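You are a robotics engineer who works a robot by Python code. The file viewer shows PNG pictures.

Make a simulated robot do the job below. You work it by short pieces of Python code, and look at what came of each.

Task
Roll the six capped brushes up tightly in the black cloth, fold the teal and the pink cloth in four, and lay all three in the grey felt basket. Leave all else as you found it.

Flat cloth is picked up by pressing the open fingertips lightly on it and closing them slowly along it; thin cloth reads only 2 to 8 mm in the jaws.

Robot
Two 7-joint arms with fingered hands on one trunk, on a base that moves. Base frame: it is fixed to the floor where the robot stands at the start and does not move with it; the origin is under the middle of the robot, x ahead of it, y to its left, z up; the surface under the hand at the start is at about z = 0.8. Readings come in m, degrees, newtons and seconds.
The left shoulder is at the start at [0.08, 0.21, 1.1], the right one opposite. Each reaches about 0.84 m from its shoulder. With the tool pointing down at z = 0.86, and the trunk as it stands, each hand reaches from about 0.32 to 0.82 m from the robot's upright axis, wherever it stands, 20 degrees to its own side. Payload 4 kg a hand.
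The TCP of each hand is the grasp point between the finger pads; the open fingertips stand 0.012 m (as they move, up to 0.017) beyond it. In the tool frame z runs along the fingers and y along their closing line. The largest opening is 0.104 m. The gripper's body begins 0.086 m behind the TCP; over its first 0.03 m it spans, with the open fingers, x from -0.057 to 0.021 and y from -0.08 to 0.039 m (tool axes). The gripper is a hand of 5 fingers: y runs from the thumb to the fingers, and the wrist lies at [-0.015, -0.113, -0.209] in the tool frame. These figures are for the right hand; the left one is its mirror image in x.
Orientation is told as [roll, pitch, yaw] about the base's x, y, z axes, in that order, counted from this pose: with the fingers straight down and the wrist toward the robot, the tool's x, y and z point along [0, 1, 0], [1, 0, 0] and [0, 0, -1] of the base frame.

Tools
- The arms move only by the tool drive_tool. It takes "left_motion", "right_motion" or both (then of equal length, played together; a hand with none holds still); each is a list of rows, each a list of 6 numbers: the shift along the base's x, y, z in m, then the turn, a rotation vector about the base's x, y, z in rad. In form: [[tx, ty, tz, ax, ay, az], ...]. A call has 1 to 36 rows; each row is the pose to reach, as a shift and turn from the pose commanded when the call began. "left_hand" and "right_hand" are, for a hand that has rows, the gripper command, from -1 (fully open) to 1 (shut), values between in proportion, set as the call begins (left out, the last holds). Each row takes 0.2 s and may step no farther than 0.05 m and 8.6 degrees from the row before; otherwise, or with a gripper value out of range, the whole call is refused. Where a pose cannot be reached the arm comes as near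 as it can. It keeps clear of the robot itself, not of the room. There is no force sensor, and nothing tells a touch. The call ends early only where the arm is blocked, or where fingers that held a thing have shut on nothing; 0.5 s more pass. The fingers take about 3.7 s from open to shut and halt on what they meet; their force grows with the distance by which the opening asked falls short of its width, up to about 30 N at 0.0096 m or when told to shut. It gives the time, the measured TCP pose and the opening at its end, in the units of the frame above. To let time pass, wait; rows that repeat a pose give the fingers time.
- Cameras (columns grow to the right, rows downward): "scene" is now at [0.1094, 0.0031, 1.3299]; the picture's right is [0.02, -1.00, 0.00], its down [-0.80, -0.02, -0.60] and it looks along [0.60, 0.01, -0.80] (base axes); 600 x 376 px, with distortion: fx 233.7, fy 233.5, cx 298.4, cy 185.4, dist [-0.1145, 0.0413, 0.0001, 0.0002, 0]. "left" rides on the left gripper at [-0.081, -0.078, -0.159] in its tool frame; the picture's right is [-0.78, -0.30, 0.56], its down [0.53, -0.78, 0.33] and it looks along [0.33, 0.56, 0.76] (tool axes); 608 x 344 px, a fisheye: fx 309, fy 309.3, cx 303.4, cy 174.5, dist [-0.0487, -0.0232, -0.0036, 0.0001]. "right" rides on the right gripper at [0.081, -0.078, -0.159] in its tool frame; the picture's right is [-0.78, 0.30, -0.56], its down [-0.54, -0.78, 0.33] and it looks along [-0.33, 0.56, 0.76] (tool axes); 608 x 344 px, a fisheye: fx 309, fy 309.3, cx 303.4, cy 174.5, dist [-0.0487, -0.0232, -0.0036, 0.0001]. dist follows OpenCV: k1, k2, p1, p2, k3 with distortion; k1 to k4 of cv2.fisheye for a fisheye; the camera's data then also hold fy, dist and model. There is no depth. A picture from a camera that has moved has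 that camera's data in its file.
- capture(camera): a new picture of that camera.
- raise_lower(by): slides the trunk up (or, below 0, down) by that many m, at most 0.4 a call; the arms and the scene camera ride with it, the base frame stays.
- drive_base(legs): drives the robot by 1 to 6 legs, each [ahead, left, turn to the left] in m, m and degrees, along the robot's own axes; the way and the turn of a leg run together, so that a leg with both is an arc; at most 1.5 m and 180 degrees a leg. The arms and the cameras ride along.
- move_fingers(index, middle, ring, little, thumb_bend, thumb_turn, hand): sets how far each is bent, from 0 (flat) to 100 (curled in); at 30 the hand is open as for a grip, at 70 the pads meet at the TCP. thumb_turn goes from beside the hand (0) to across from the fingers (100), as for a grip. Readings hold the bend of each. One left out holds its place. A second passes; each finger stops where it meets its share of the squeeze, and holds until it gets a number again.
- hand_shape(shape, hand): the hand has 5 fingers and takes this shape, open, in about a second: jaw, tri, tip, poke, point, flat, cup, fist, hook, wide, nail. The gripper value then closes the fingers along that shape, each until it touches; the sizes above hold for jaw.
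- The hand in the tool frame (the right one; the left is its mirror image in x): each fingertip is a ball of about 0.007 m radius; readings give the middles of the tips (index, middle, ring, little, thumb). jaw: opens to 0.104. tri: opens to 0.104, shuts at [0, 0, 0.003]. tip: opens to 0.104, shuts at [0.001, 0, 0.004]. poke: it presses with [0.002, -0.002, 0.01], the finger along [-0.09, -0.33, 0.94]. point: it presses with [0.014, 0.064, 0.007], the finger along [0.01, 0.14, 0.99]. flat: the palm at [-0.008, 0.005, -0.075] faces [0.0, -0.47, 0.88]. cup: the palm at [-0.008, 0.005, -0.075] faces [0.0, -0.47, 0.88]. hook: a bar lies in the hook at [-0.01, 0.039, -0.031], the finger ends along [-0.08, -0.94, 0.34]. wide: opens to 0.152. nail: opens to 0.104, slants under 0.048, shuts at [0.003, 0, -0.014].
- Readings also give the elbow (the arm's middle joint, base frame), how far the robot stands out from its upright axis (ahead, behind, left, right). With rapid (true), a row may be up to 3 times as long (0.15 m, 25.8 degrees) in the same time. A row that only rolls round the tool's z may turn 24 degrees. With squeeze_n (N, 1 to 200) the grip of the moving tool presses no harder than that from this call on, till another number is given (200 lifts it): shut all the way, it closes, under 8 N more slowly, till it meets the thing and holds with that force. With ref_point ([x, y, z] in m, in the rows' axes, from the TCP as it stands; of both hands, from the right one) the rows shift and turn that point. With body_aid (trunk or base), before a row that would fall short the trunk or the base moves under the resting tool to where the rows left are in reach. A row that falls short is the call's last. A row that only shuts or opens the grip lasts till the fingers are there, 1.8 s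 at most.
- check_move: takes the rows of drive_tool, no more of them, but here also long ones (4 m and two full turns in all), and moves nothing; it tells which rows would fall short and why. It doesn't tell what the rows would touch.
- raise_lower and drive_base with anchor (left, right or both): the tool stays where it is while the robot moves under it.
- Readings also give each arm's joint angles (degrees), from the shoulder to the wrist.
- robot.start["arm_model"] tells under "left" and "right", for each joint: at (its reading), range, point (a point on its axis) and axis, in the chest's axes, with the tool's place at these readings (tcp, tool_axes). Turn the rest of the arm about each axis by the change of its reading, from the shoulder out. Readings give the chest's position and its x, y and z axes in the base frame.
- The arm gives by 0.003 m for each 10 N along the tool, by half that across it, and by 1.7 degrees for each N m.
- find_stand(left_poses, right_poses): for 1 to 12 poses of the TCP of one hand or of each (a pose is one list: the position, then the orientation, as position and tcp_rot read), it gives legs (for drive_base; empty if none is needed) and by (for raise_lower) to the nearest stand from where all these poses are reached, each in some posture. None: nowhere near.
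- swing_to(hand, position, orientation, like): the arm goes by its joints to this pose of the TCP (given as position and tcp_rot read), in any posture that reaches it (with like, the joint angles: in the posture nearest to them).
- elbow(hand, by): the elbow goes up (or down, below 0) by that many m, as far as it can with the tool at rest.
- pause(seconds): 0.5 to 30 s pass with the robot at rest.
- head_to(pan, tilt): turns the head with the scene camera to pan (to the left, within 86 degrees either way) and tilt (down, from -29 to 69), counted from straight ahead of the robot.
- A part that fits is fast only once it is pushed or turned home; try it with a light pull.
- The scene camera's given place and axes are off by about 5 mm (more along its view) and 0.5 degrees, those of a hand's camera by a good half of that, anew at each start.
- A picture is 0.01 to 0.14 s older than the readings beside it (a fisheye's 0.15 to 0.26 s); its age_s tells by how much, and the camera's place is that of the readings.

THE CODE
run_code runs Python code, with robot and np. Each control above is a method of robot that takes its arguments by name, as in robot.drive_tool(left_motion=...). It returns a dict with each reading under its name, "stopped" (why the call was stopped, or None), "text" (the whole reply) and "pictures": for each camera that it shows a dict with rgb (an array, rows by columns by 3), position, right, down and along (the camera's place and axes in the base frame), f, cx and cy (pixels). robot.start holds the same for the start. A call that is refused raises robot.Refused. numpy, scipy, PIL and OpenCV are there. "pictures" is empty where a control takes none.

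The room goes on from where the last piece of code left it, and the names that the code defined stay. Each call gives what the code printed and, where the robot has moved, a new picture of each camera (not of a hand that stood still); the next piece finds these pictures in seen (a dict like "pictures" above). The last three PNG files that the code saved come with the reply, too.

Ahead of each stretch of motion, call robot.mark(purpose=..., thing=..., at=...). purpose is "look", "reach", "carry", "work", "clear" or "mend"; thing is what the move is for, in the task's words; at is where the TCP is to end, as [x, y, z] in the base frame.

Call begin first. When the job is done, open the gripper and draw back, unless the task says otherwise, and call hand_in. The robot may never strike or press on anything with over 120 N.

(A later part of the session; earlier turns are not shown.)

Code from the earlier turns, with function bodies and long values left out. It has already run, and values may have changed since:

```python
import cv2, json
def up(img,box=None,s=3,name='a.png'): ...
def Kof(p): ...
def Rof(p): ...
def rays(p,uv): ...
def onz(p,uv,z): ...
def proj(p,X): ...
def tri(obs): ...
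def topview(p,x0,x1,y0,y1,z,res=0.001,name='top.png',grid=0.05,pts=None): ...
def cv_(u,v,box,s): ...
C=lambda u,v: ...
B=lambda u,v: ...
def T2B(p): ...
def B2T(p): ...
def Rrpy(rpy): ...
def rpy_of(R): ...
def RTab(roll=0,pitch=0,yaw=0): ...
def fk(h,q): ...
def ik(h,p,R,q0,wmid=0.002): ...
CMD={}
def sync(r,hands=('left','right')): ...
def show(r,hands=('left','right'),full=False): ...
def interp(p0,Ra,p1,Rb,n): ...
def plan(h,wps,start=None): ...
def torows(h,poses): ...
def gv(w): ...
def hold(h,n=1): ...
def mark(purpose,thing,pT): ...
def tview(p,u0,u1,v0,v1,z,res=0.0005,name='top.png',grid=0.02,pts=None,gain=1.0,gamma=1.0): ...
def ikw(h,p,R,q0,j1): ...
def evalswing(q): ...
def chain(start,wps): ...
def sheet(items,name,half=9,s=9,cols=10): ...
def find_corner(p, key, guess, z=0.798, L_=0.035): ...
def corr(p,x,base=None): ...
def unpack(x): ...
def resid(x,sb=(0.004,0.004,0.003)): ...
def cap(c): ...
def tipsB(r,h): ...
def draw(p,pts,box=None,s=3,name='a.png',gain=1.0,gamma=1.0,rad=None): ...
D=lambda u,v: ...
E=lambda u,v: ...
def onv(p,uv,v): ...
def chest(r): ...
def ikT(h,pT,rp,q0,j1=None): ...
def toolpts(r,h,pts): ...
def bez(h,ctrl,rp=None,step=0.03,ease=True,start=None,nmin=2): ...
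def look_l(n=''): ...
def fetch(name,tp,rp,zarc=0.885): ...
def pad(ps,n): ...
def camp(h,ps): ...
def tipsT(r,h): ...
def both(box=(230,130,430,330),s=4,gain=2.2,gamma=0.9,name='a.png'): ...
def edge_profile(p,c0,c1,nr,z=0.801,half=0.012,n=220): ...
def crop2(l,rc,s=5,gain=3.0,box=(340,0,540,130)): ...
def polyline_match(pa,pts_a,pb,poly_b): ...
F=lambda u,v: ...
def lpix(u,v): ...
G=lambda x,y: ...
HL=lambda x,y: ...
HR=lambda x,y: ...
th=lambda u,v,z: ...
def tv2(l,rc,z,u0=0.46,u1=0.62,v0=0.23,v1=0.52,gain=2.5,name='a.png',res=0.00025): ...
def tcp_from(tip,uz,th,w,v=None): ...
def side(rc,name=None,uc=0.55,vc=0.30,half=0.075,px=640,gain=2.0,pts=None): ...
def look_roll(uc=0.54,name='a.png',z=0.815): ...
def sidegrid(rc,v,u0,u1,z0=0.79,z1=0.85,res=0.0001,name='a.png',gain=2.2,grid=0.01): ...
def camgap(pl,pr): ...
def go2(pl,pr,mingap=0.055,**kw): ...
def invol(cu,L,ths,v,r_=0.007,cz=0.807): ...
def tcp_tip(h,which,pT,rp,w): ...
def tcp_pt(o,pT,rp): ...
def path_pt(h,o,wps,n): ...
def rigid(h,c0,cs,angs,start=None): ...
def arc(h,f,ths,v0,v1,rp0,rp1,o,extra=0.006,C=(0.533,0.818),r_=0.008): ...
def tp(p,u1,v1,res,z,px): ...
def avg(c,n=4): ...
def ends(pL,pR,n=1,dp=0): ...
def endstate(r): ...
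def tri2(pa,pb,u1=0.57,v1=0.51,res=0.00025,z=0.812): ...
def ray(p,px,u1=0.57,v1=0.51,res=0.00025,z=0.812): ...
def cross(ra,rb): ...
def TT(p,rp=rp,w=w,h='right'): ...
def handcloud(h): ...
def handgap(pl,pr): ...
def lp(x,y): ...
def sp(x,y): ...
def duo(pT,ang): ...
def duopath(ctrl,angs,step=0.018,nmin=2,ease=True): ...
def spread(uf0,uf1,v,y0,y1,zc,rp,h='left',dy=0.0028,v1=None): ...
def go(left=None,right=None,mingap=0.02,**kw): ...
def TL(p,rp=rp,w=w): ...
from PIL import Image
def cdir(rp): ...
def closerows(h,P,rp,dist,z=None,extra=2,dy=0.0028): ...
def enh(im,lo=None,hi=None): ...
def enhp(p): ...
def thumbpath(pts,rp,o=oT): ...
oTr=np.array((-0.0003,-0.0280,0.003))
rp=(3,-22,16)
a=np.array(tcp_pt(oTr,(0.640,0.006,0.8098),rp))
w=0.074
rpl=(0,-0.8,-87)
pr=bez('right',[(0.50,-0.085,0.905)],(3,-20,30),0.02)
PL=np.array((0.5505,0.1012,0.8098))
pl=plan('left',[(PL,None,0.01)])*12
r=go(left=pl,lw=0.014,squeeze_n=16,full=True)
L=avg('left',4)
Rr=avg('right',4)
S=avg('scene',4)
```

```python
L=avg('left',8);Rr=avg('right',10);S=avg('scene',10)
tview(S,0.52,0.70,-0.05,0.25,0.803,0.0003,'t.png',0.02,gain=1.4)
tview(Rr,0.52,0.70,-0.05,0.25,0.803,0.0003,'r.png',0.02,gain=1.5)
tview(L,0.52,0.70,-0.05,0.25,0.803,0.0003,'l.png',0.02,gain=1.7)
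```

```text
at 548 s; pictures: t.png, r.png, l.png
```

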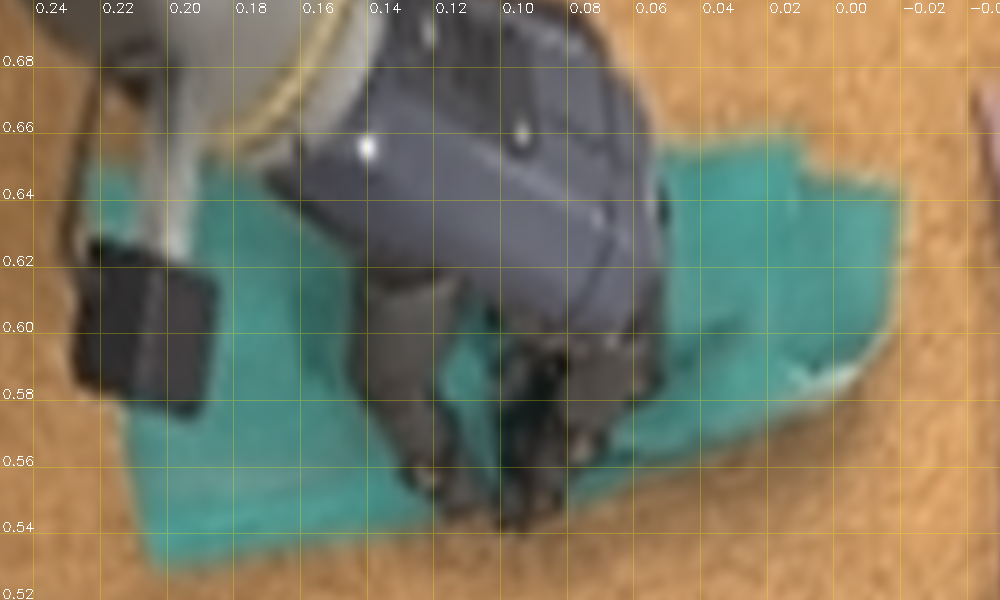

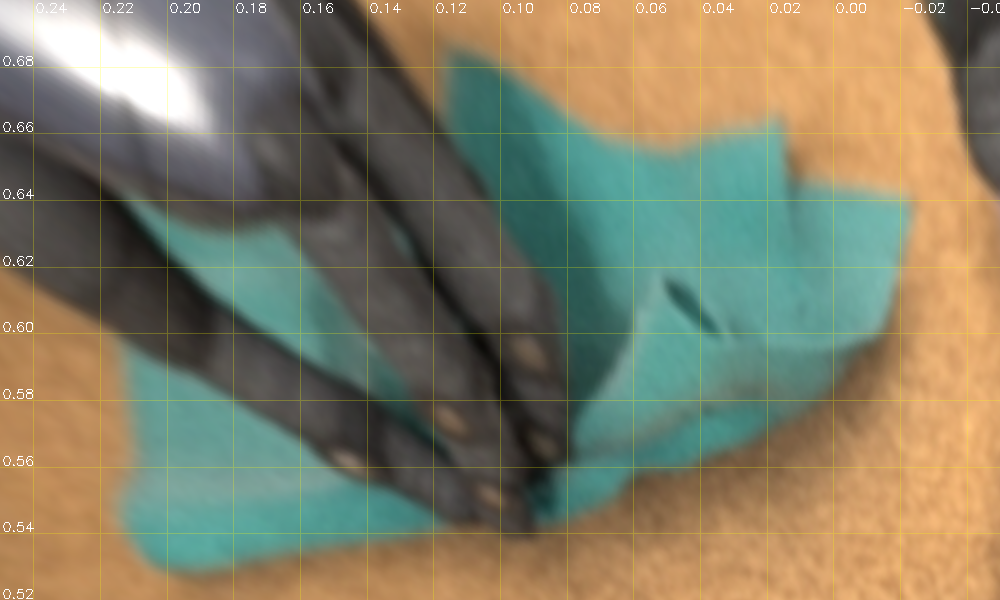

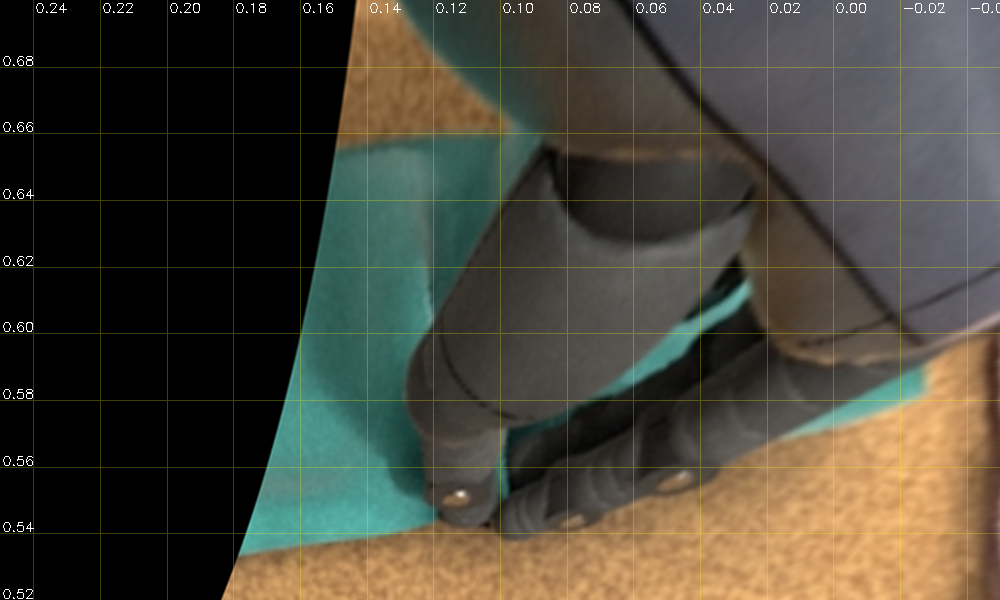

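```python
mark('mend','teal cloth',PL)
pl=plan('left',[(PL+[0.001,0.0005,0.0003],None,0.01)])*13
r=go(left=pl,lw=0.074,full=True)
L=avg('left',4);Rr=avg('right',4);S=avg('scene',4)
side(L,'l.png',0.58,0.10,0.11,800,1.7);side(Rr,'r.png',0.59,0.10,0.12,800,1.5);tview(S,0.50,0.70,-0.05,0.25,0.803,0.0003,'t.png',0.02,gain=1.4)
```

```text
t 551.1 stopped: None
  left T [0.5513 0.1008 0.811 ] rpy [  0.   -0.7 -87.1] w 0.0404 err mm [-0.2 -0.9  0.9] q [13.6, 53.1, -55.8, 61.8, 72.6, -74.4, -56.6] elb [0.32 0.39 0.97]
    tips [[-0.006, 0.0244, 0.004], [0.0108, 0.029, 0.004], [0.0265, 0.0215, -0.0006], [0.0427, 0.0239, -0.0126], [0.0, -0.0274, 0.0025]] [57.0, 53.0, 59.0, 59.0, 54.0, 100.0]
at 551 s; pictures: scene, left, l.png, r.png, t.png
```

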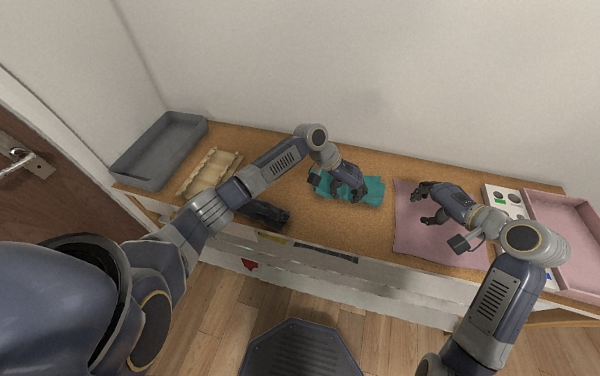

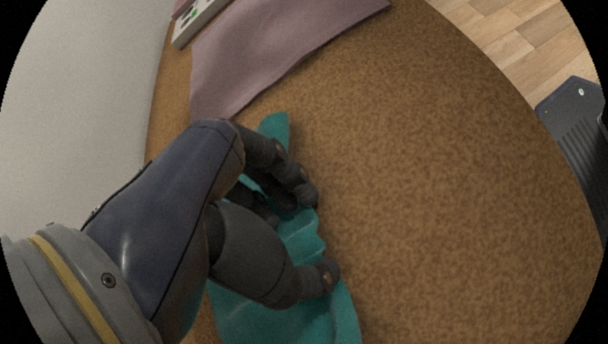

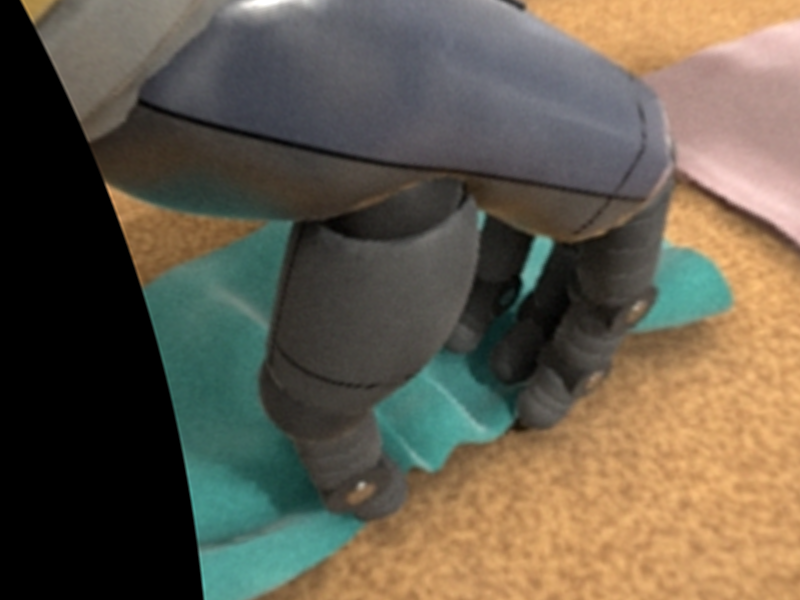

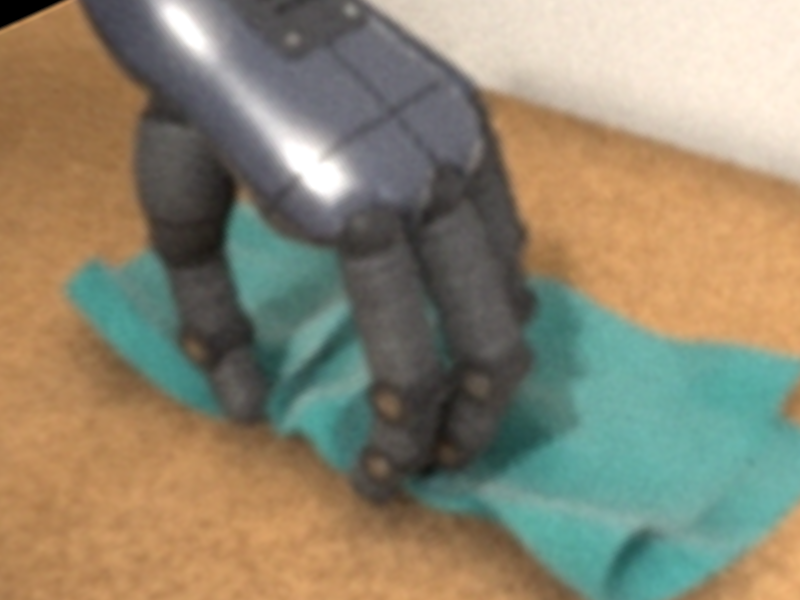

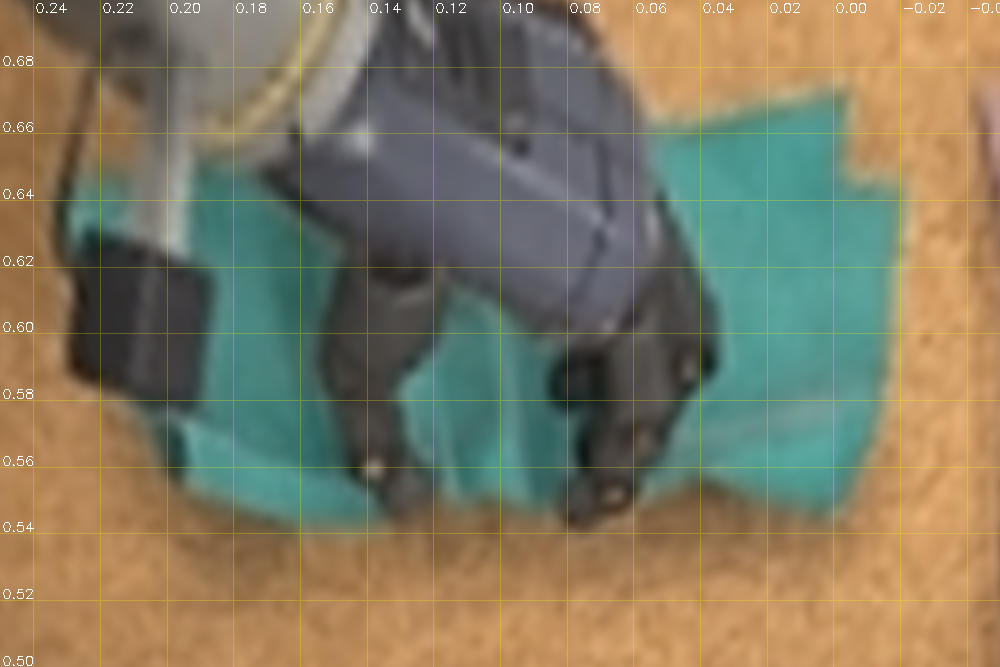

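```python
mark('clear','teal cloth',(0.53,0.21,0.905))
pl=plan('left',[(PL+[0.001,0.0005,0.012],None,0.006)]);pl+=bez('left',[(0.55,0.11,0.88),(0.53,0.21,0.905)],(-2,-8,-50),0.03,start=pl[-1])
r=go(left=pl,lw=0.045,full=True)
L=avg('left',6);Rr=avg('right',6);S=avg('scene',6)
tview(enhp(L),0.50,0.70,-0.05,0.25,0.803,0.0003,'l.png',0.02);side(Rr,'r.png',0.59,0.10,0.13,900,1.5);tview(S,0.50,0.70,-0.05,0.25,0.803,0.0003,'t.png',0.02,gain=1.4)
```

```text
t 553.4 stopped: None
  left T [0.5299 0.2095 0.9048] rpy [ -2.2  -8.1 -50.1] w 0.0444 err mm [-0.1 -0.5 -0.2] q [40.1, 43.1, -53.9, 97.6, 57.9, -78.1, -19.8] elb [0.23 0.46 0.93]
    tips [[-0.0057, 0.0293, 0.0038], [0.0116, 0.0298, 0.0038], [0.0273, 0.0292, 0.0008], [0.0416, 0.0324, -0.0125], [0.0002, -0.029, 0.0031]] [53.0, 53.0, 52.0, 53.0, 54.0, 100.0]
at 553 s; pictures: scene, left, l.png, r.png, t.png
```

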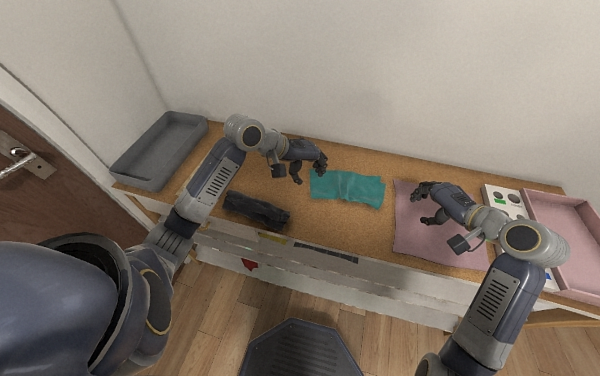

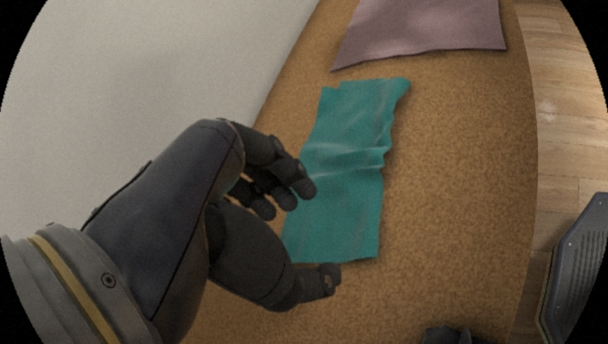

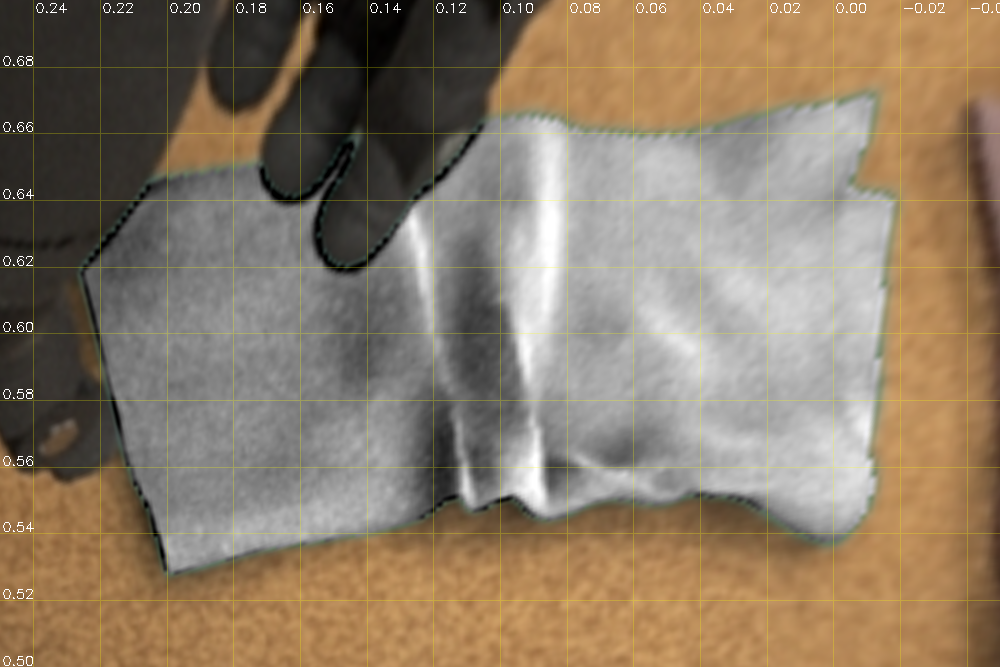

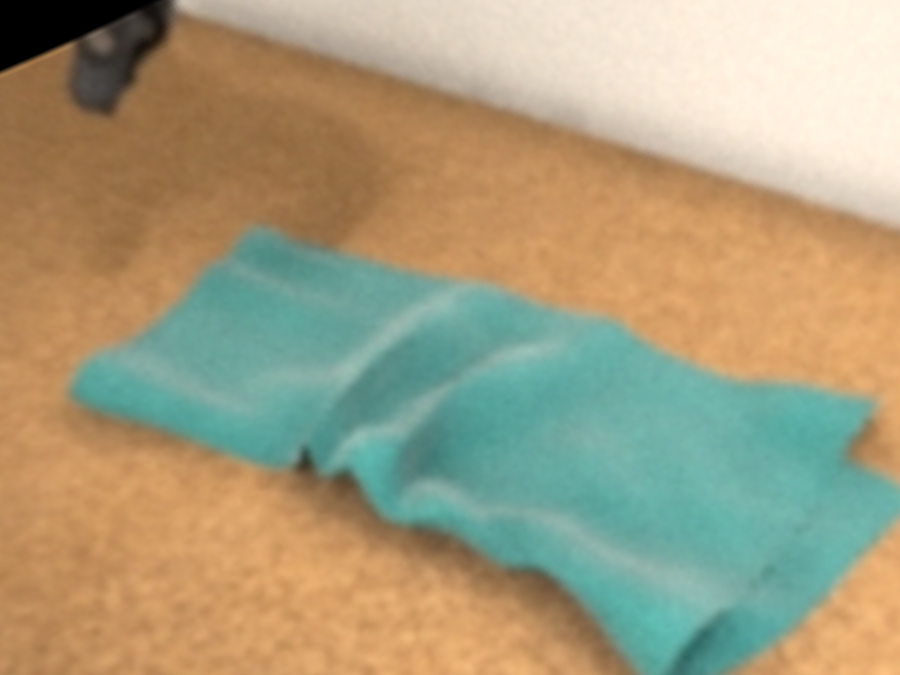

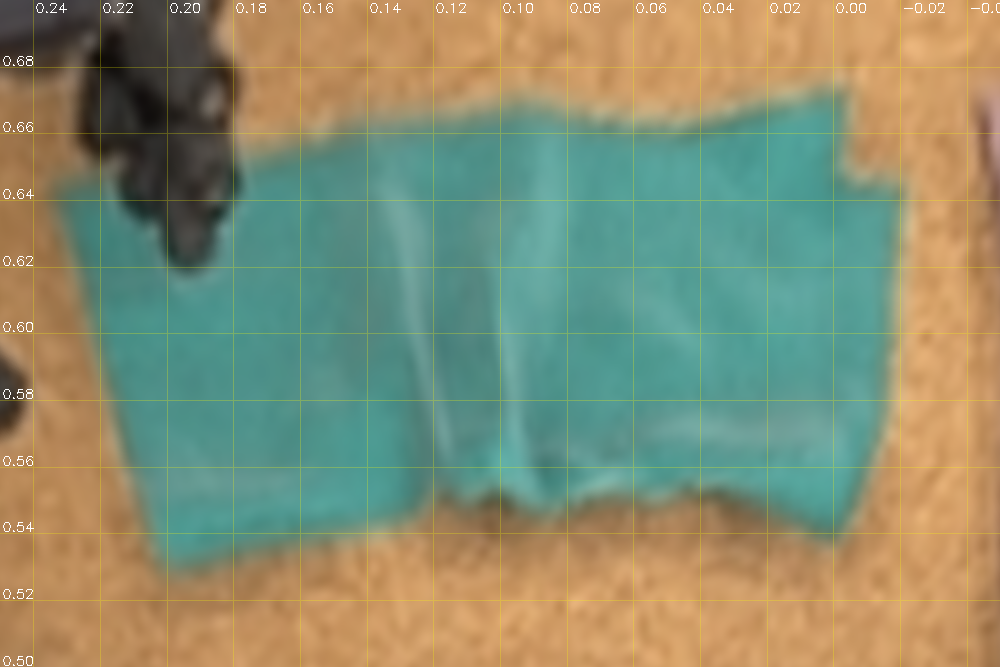

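```python
mark('reach','teal cloth',(0.555,-0.085,0.905))
r=robot.drive_base(legs=[[0.055,0,0]]);sync(r);show(r)
print(B2T(np.r_[r['robot x, y, heading'][:2],0]),r['robot x, y, heading'])
rpr=(0,-0.8,90)
pr=bez('right',[(0.62,0.02,0.90),(0.648,0.10,0.875),(0.648,0.10,0.848)],rpr,0.03)
pl=bez('left',[(0.56,0.20,0.90),(0.53,0.16,0.885)],(0,-4,-80),0.03)
mark('reach','teal cloth',(0.648,0.10,0.848))
print(handgap(pl,pr).round(3))
r=go2(pl,pr,lw=0.036,rw=0.046)
L=avg('left',6);Rr=avg('right',8)
tview(enhp(Rr),0.52,0.70,-0.05,0.25,0.802,0.0003,'r.png',0.02);side(Rr,'a.png',0.64,0.10,0.07,800,1.5);tview(enhp(L),0.50,0.70,-0.05,0.25,0.803,0.0003,'l.png',0.02)
print(B2T(L['position']),B2T(Rr['position']))
```

```text
t 554.9 stopped: None
  left T [0.5846 0.2098 0.9055] rpy [ -2.1  -8.1 -50.2] w 0.0445 err mm [0. 0. 0.] q [40.1, 43.2, -53.9, 97.6, 58.0, -78.2, -19.9] elb [0.29 0.46 0.94]
  right T [ 0.5539 -0.084   0.9057] rpy [  2.8 -20.2  30. ] w 0.0394 err mm [0. 0. 0.] q [35.6, 13.3, -16.9, 114.7, 44.1, -83.2, -33.6] elb [ 0.19 -0.14  0.86]
[0.0737 0.1083 0.    ] [0.0865, 0.0984, -6.7]
[0.176 0.144 0.113 0.077 0.042 0.029 0.029 0.031 0.032 0.032]
cam gap 0.251 5 10 every row is in reach
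t 557.4 stopped: None
  left T [0.5304 0.1606 0.8852] rpy [ -0.1  -4.1 -80.2] w 0.038 err mm [0.4 0.6 0.2] q [34.1, 45.6, -57.5, 94.2, 70.1, -85.1, -40.4] elb [0.31 0.45 0.94]
  right T [0.6482 0.1008 0.848 ] rpy [ 0.2 -1.  89.9] w 0.0443 err mm [0.2 0.8 0. ] q [3.8, 56.0, -30.6, 50.8, 60.8, -87.0, -66.8] elb [ 0.39 -0.13  0.98]
[0.4375 0.2335 1.0357] [0.5665 0.0198 1.0017]
at 557 s; pictures: scene, right, left, r.png, a.png, l.png
```

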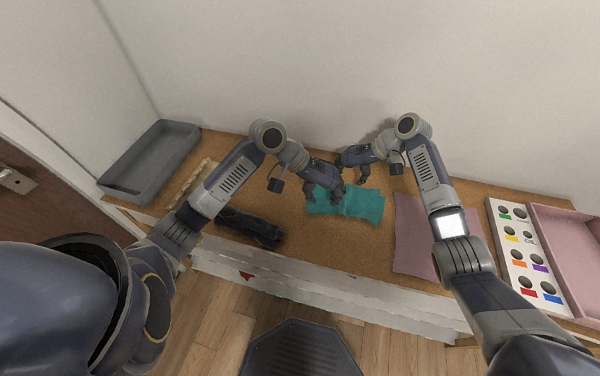

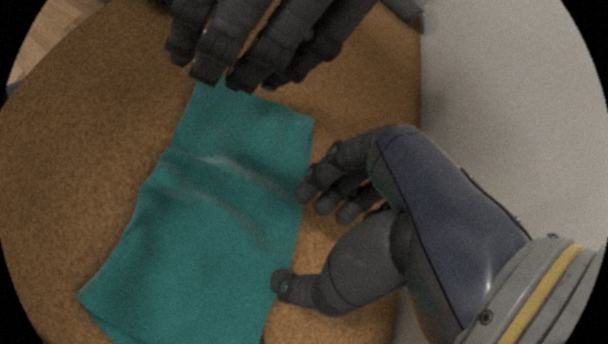

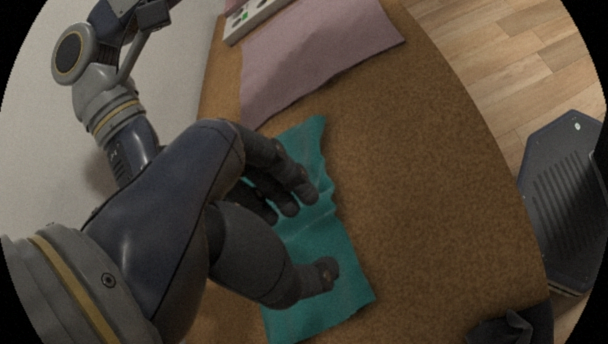

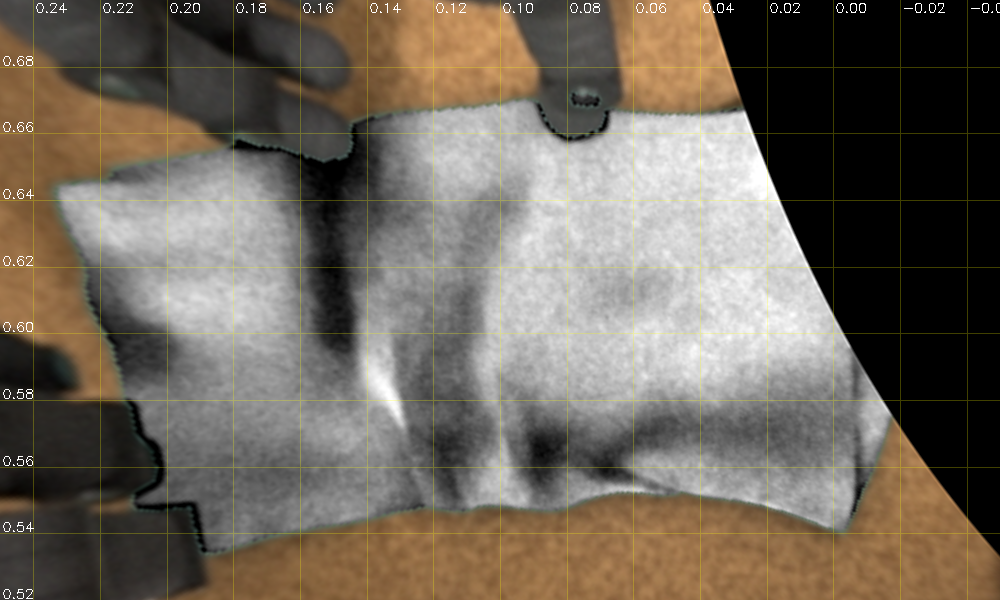

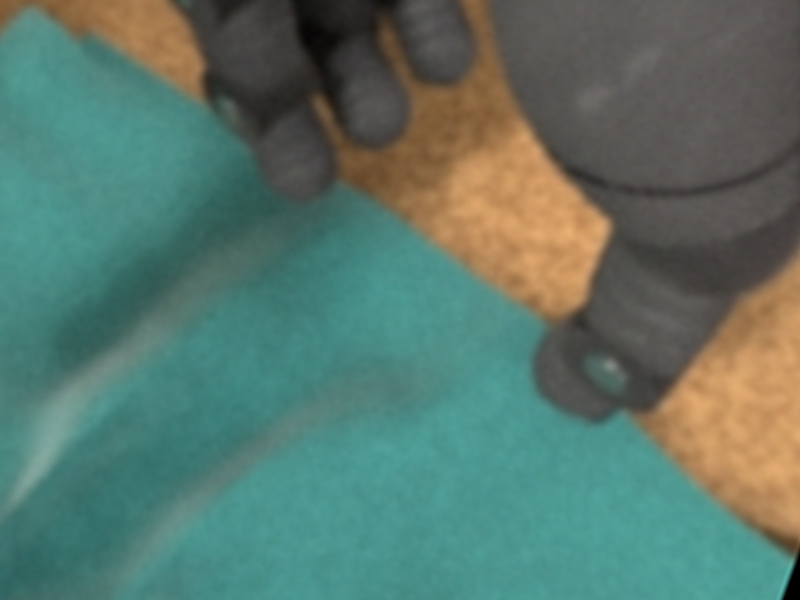

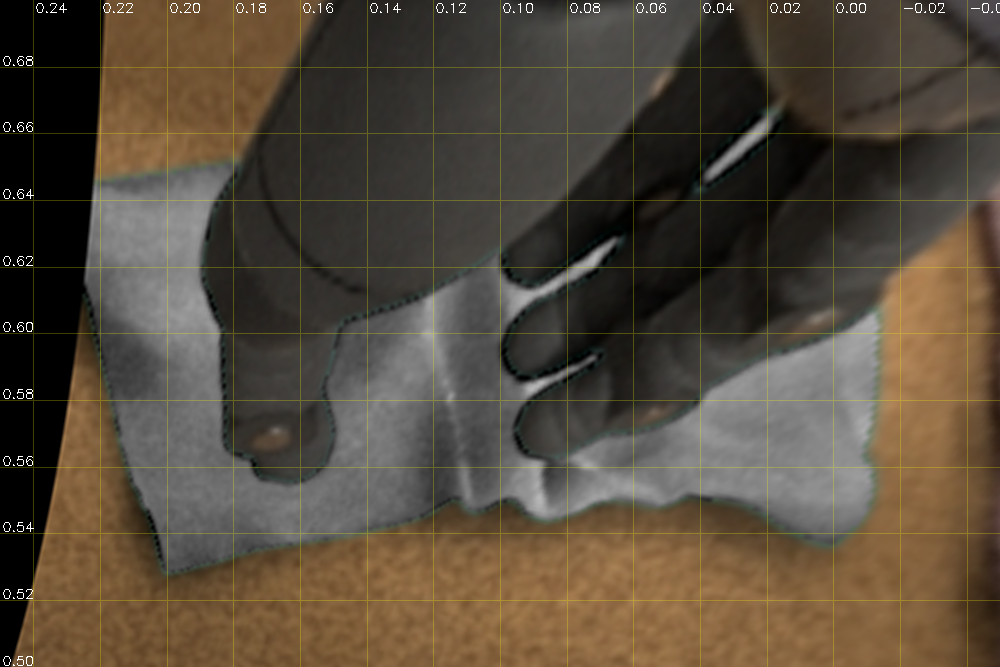

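```python
Rr=avg('right',24)
a=tview(Rr,0.62,0.68,0.02,0.25,0.802,0.0002,None,0,gain=1.5).astype(float)
g=a[...,1]+a[...,2];m=(a[...,1]-a[...,0])>25
bl=cv2.GaussianBlur(g*m,(0,0),22)/np.maximum(cv2.GaussianBlur(m*1.0,(0,0),22),1e-3)
o=np.clip(128+(g/bl-1)*1100,0,255);o=np.dstack([o]*3);o[~m]=a[~m]
Image.fromarray(o.astype(np.uint8)).save('a.png')
```

```text
code270:5: RuntimeWarning: divide by zero encountered in divide
  o=np.clip(128+(g/bl-1)*1100,0,255);o=np.dstack([o]*3);o[~m]=a[~m]
at 557 s; pictures: a.png
```

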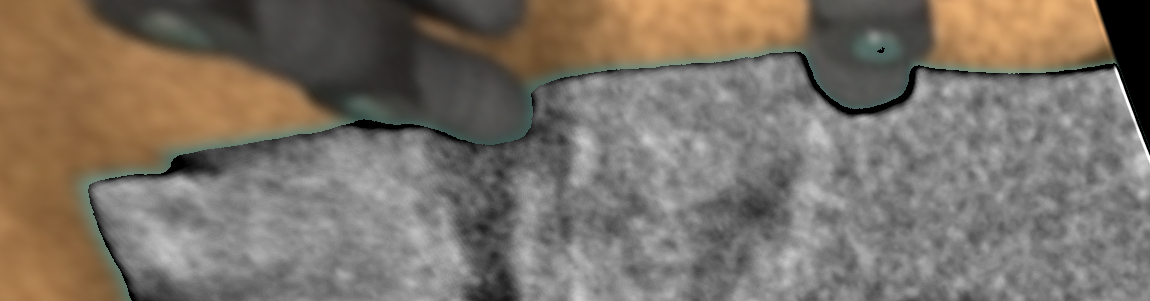

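```python
a=np.array((0.646,0.088,0.8112))
pr=bez('right',[a+[0,0.003,0.02],a+[0,0,0.004]],(0,-0.8,92),0.015,nmin=3)
pr+=plan('right',[(a,None,0.004),(a,None,0.004),(a+[-0.019,-0.002,0],(0,-0.8,88),0.005)],start=pr[-1]);pr+=[pr[-1]]
pr+=plan('right',[(a+[-0.019,-0.002,0.008],None,0.008)],start=pr[-1])
pr+=bez('right',[(0.63,0.09,0.836),(0.654,0.102,0.840)],(0,-0.8,91),0.015,start=pr[-1])
mark('work','teal cloth',a+[-0.019,0,0])
print(handgap([CMD['left']],pr).round(3))
r=go(right=pr)
Rr=avg('right',12)
tview(enhp(Rr),0.52,0.70,-0.05,0.25,0.802,0.0003,'r.png',0.02);side(Rr,'l.png',0.64,0.10,0.07,800,1.5)
def hp(p,u0,u1,v0,v1,z,name,res=0.0002,k=900,col='teal',gain=1.5):
    a=tview(p,u0,u1,v0,v1,z,res,None,0,gain=gain).astype(float)
    g=a.sum(2);m=((a[...,1]-a[...,0])>25) if col=='teal' else ((a[...,2]-a[...,1])>-4)&(g>200)
    bl=cv2.GaussianBlur(g*m,(0,0),22)/np.maximum(cv2.GaussianBlur(m*1.0,(0,0),22),1e-3)+1e-3
    o=np.clip(128+(g/bl-1)*k,0,255);o=np.dstack([o]*3);o[~m]=a[~m];o=o.astype(np.uint8)
    for x in np.arange(np.ceil(u0/0.01)*0.01,u1,0.01):
        rr=int((u1-x)/res);cv2.line(o,(0,rr),(25,rr),(255,255,0),1);cv2.putText(o,'%.2f'%x,(27,rr+4),0,0.4,(255,255,0),1)
    for y in np.arange(np.ceil(v0/0.02)*0.02,v1,0.02):
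        c=int((v1-y)/res);cv2.line(o,(c,0),(c,15),(255,255,0),1);cv2.putText(o,'%.2f'%y,(c-14,27),0,0.4,(255,255,0),1)
    Image.fromarray(o).save(name)
hp(Rr,0.61,0.69,0.01,0.25,0.802,'a.png')
```

```text
[0.031 0.03  0.029 0.03  0.031 0.031 0.026 0.022 0.018 0.015 0.015 0.013 0.014 0.021 0.031 0.038]
Traceback (most recent call last):
  File "code271", line 8, in <module>
    r=go(right=pr)
  File "code224", line 5, in go
    if g<mingap: raise RuntimeError('hands too close %.3f'%g)
                 ^^^^^^^^^^^^^^^^^^^^^^^^^^^^^^^^^^^^^^^^^^^^
RuntimeError: hands too close 0.013
at 557 s; pictures: none, as the robot has not moved
```

```python
pl=bez('left',[(0.512,0.15,0.875)],(0,-3,-84),0.01)
print(handgap(pl,pr).round(3))
r=go(left=pl,right=pr)
Rr=avg('right',12)
tview(enhp(Rr),0.52,0.70,-0.05,0.25,0.802,0.0003,'r.png',0.02);side(Rr,'l.png',0.64,0.10,0.07,800,1.5)
def hp(p,u0,u1,v0,v1,z,name,res=0.0002,k=900,col='teal',gain=1.5):
    a=tview(p,u0,u1,v0,v1,z,res,None,0,gain=gain).astype(float)
    g=a.sum(2);m=((a[...,1]-a[...,0])>25) if col=='teal' else ((a[...,2]-a[...,1])>-4)&(g>200)
    bl=cv2.GaussianBlur(g*m,(0,0),22)/np.maximum(cv2.GaussianBlur(m*1.0,(0,0),22),1e-3)+1e-3
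    o=np.clip(128+(g/bl-1)*k,0,255);o=np.dstack([o]*3);o[~m]=a[~m];o=np.ascontiguousarray(o.astype(np.uint8))
    for x in np.arange(np.ceil(u0/0.01)*0.01,u1,0.01):
        rr=int((u1-x)/res);cv2.line(o,(0,rr),(25,rr),(255,255,0),1);cv2.putText(o,'%.2f'%x,(27,rr+4),0,0.4,(255,255,0),1)
    for y in np.arange(np.ceil(v0/0.02)*0.02,v1,0.02):
        c=int((v1-y)/res);cv2.line(o,(c,0),(c,15),(255,255,0),1);cv2.putText(o,'%.2f'%y,(c-14,27),0,0.4,(255,255,0),1)
    Image.fromarray(o).save(name)
hp(Rr,0.61,0.69,0.01,0.25,0.802,'a.png')
```

```text
[0.037 0.046 0.052 0.051 0.052 0.052 0.047 0.042 0.038 0.033 0.033 0.033 0.035 0.043 0.053 0.06 ]
t 560.9 stopped: None
  left T [0.512  0.1504 0.8751] rpy [ -0.2  -3.  -84.1] w 0.038 err mm [0.  0.4 0.1] q [33.6, 44.1, -59.3, 95.6, 69.6, -85.9, -41.8] elb [0.31 0.45 0.94]
  right T [0.6543 0.1026 0.8397] rpy [ 0.2 -0.8 91. ] w 0.0456 err mm [ 0.3  0.6 -0.3] q [2.4, 57.0, -29.8, 46.9, 60.6, -86.1, -69.7] elb [ 0.39 -0.12  0.98]
at 561 s; pictures: scene, right, left, r.png, l.png, a.png
```

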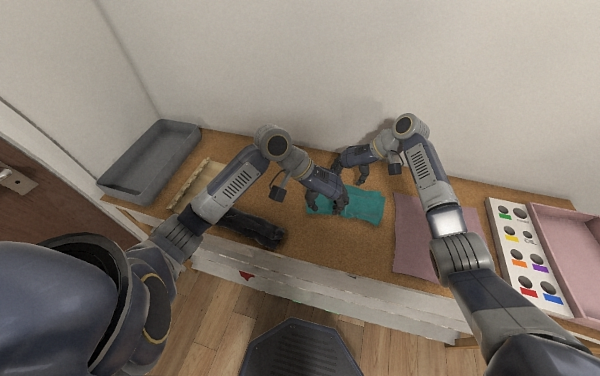

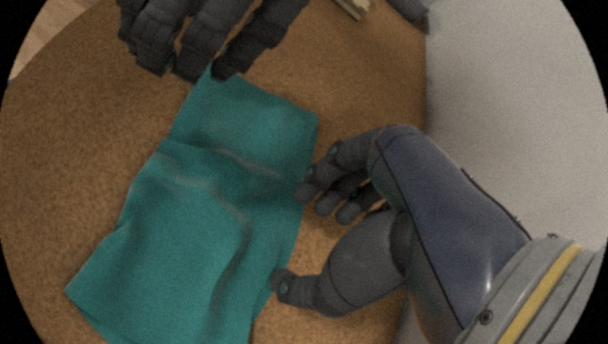

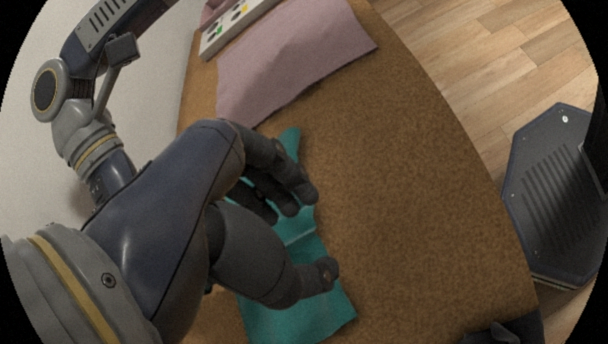

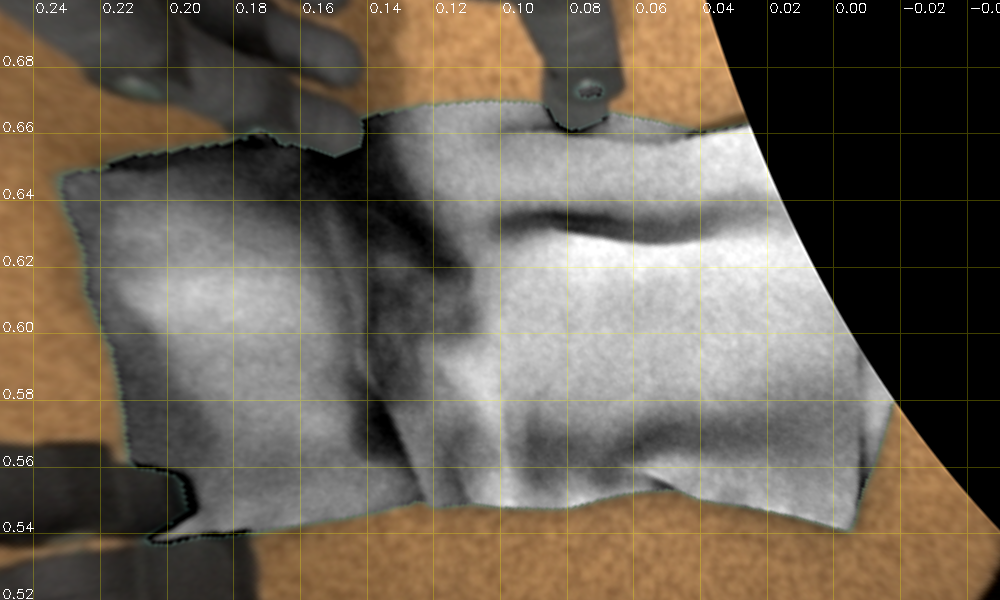

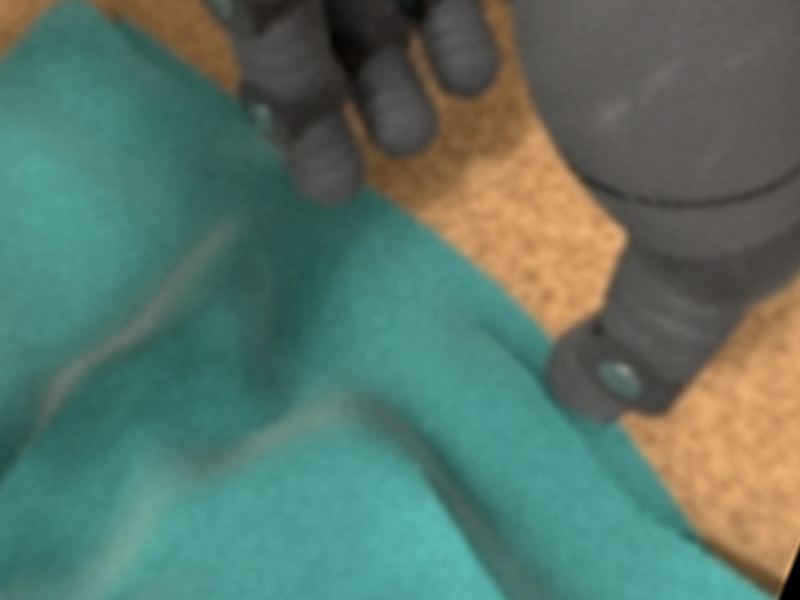

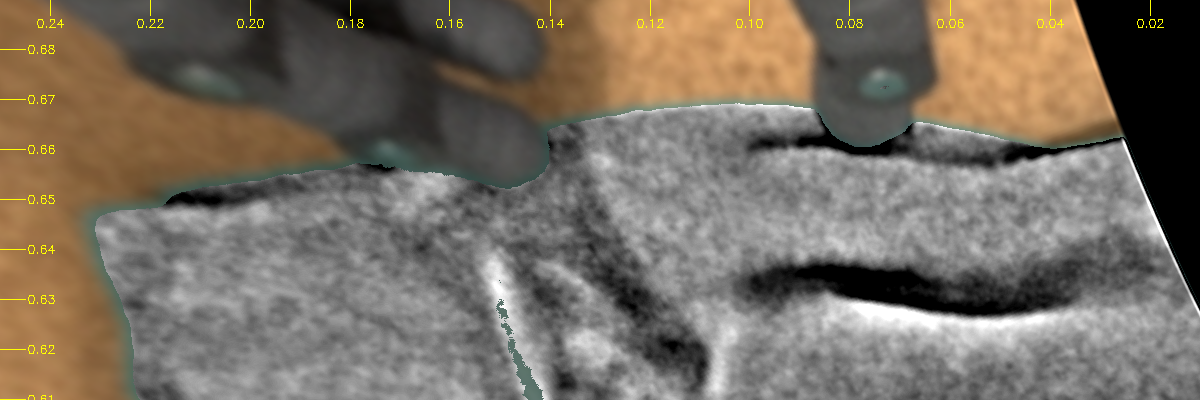

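```python
w=0.038;rpr=(3,-1.5,101);rpl=(3,-1.0,-90)
PR=np.array(tcp_tip('right','t',(0.6626,0.0705,0.805),rpr,w));PR[2]=0.8104
PL=np.array(tcp_tip('left','m',(0.556,0.104,0.805),rpl,w));PL[2]=0.8100
print(PL,PR)
pl=bez('left',[(0.545,0.11,0.86),PL+[0,0,0.03],PL+[0,0,0.012]],rpl,0.02,nmin=6);pl+=plan('left',[(PL,None,0.006)],start=pl[-1])
pr=bez('right',[PR+[0,0,0.024],PR+[0,0,0.010]],rpr,0.02,nmin=len(pl)-2);pr+=plan('right',[(PR,None,0.005)],start=pr[-1])
print(handgap(pl,pr).round(3),camgap(pl,pr))
c=robot.check_move(left_motion=torows('left',pl),right_motion=torows('right',pr));print(c['text'])
```

```text
[0.5558 0.1041 0.81  ] [0.6576 0.0969 0.8104]
[0.057 0.052 0.045 0.036 0.03  0.028 0.028 0.028] 0.22545772501321862
every row is in reach
left fingertips at the last pose, as now bent (base frame): [[0.556, 0.011, 0.806], [0.572, 0.009, 0.807], [0.588, 0.006, 0.811], [0.602, 0.002, 0.824], [0.568, 0.061, 0.806]]
right fingertips at the last pose, as now bent (base frame): [[0.656, 0.044, 0.808], [0.673, 0.046, 0.807], [0.691, 0.047, 0.81], [0.706, 0.05, 0.821], [0.667, -0.016, 0.807]]
at 561 s; pictures: scene
```

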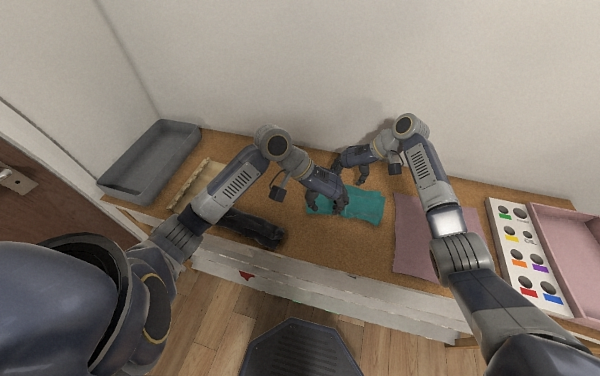

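```python
mark('reach','teal cloth',PR)
r=go(left=pl,right=pr,lw=w,rw=w,full=True)
print(tipsT(r,'left'),tipsT(r,'right'))
L=avg('left',4);Rr=avg('right',6)
side(L,'l.png',0.56,0.104,0.06,700,1.8);side(Rr,'r.png',0.655,0.097,0.055,800,1.7)
```

```text
t 563.0 stopped: None
  left T [0.5556 0.1046 0.8114] rpy [  2.9  -0.9 -90.1] w 0.0396 err mm [-0.2  0.5  1.4] q [21.6, 46.4, -61.2, 77.8, 68.3, -75.2, -53.3] elb [0.34 0.41 0.95]
    tips [[-0.0067, 0.0262, 0.0044], [0.0104, 0.0257, 0.0042], [0.0269, 0.0267, 0.0005], [0.0418, 0.0292, -0.0121], [-0.0002, -0.0275, 0.0025]] [56.0, 56.0, 55.0, 55.0, 53.0, 100.0]
  right T [0.6583 0.0971 0.8131] rpy [  2.7  -1.3 100.9] w 0.0387 err mm [0.7 0.2 2.7] q [-1.8, 63.8, -29.1, 27.2, 64.3, -87.9, -86.4] elb [ 0.41 -0.1   1.01]
    tips [[0.0059, 0.0261, 0.0038], [-0.0113, 0.0257, 0.004], [-0.0285, 0.0257, 0.0004], [-0.0435, 0.028, -0.0123], [-0.0011, -0.0276, 0.0031]] [56.0, 55.0, 56.0, 56.0, 55.0, 100.0]
[[0.5491 0.0783 0.8071]
 [0.5662 0.0788 0.8081]
 [0.5825 0.0778 0.8127]
 [0.5967 0.0755 0.8261]
 [0.5556 0.132  0.8085]] [[0.6474 0.1217 0.8102]
 [0.6644 0.1245 0.8092]
 [0.6814 0.1278 0.8119]
 [0.6963 0.1327 0.824 ]
 [0.6645 0.0703 0.8093]]
at 563 s; pictures: scene, right, left, l.png, r.png
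```

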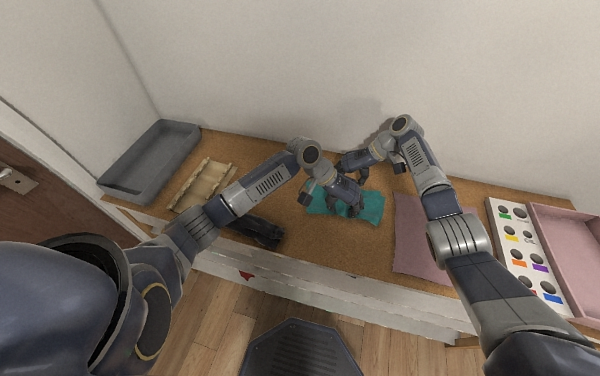

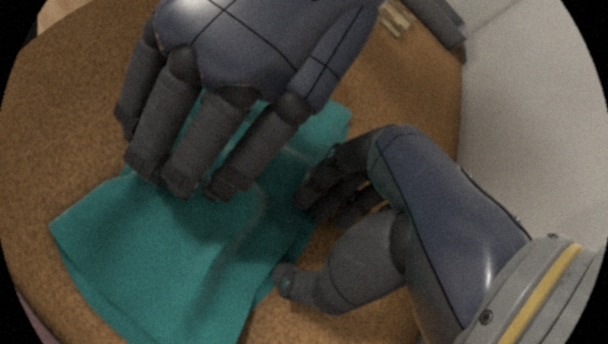

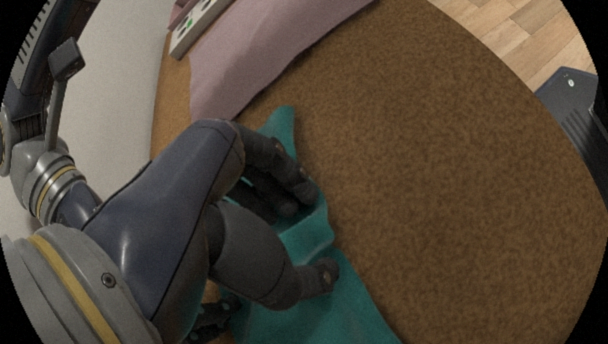

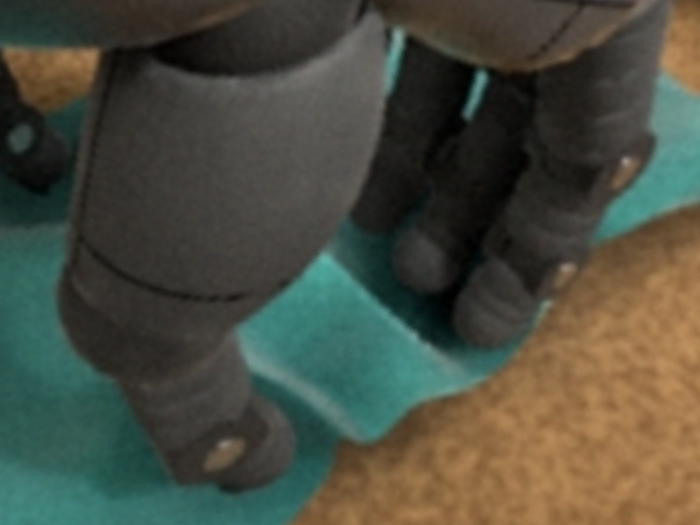

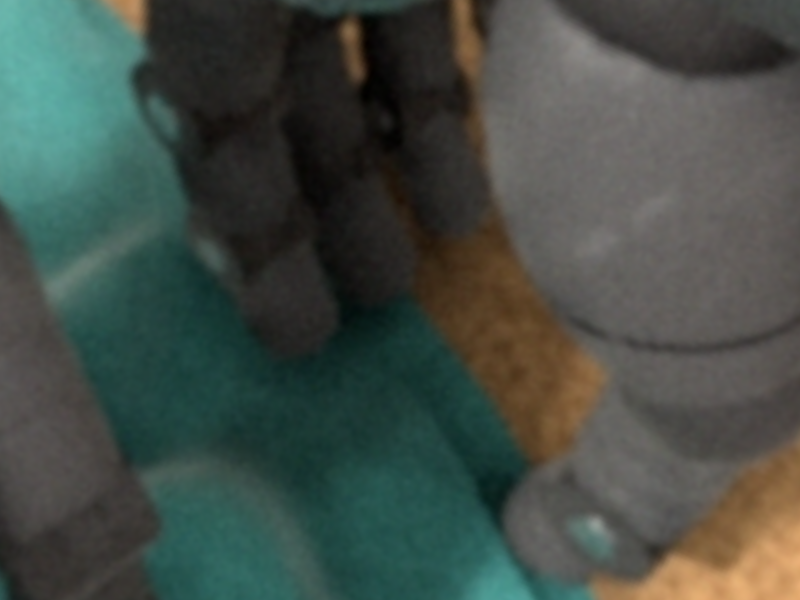

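```python
rpl=(1.5,-2.0,-90);PL[2]=0.8097;PR[2]=0.8110
pl=plan('left',[(PL,rpl,0.01)])*10;pr=plan('right',[(PR,rpr,0.01)])*10
mark('work','teal cloth',PR+[0,0,0.028])
r=go(left=pl,right=pr,lw=0,rw=0,squeeze_n=18,full=True)
L=avg('left',2);Rr=avg('right',3)
side(Rr,'a.png',0.655,0.097,0.055,600,1.7)
pl=plan('left',[(PL+[0,0,0.006],None,0.003),(PL+[0,0,0.03],None,0.008)]);pr=plan('right',[(PR+[0,0,0.006],None,0.003),(PR+[-0.002,0,0.03],None,0.008)])
r=go(left=pl,right=pr,full=True)
L=avg('left',4);Rr=avg('right',6)
side(L,'l.png',0.57,0.104,0.10,700,1.8);side(Rr,'r.png',0.64,0.085,0.08,800,1.7)
```

```text
t 565.5 stopped: None
  left T [0.557  0.1041 0.8125] rpy [  1.9  -2.  -90. ] w 0.0006 err mm [1.2 0.1 2.8] q [21.3, 46.6, -60.3, 76.6, 69.9, -75.5, -54.0] elb [0.34 0.41 0.95]
    tips [[-0.0061, 0.0003, 0.0028], [0.011, 0.0012, 0.0043], [0.0275, 0.0001, 0.0007], [0.0424, 0.0025, -0.0115], [0.001, -0.0146, 0.0019]] [71.0, 71.0, 72.0, 72.0, 63.0, 100.0]
  right T [0.6576 0.097  0.8116] rpy [  2.9  -1.4 101. ] w 0.0 err mm [0.  0.1 0.6] q [-1.9, 63.8, -29.0, 26.9, 64.3, -87.9, -86.5] elb [ 0.41 -0.1   1.01]
    tips [[0.0049, -0.0023, 0.0015], [-0.0123, -0.0022, 0.0013], [-0.0287, 0.0002, 0.0004], [-0.0434, 0.0022, -0.0119], [-0.0025, -0.0067, 0.0005]] [71.0, 73.0, 72.0, 72.0, 67.0, 100.0]
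t 567.6 stopped: None
  left T [0.5558 0.104  0.8402] rpy [  1.6  -2.  -90. ] w 0.0 err mm [-0.  -0.1  0.5] q [21.1, 48.8, -58.9, 79.1, 70.7, -78.4, -50.9] elb [0.35 0.41 0.96]
    tips [[-0.0062, -0.0006, 0.0026], [0.0088, 0.0003, 0.0041], [0.0275, 0.0001, 0.0007], [0.0424, 0.0025, -0.0115], [0.0009, -0.014, 0.002]] [71.0, 71.0, 72.0, 72.0, 63.0, 100.0]
  right T [0.6562 0.0967 0.8406] rpy [  2.9  -1.3 100.9] w 0.0 err mm [ 0.6 -0.2 -0.4] q [-0.2, 64.4, -31.2, 32.3, 66.2, -90.7, -82.2] elb [ 0.42 -0.11  1.02]
    tips [[0.0048, -0.0018, 0.0025], [-0.0102, -0.0014, 0.0033], [-0.0287, 0.0002, 0.0004], [-0.0434, 0.0022, -0.0119], [-0.0025, -0.0067, 0.0005]] [71.0, 72.0, 72.0, 72.0, 67.0, 100.0]
at 568 s; pictures: scene, right, left, a.png, l.png, r.png
```

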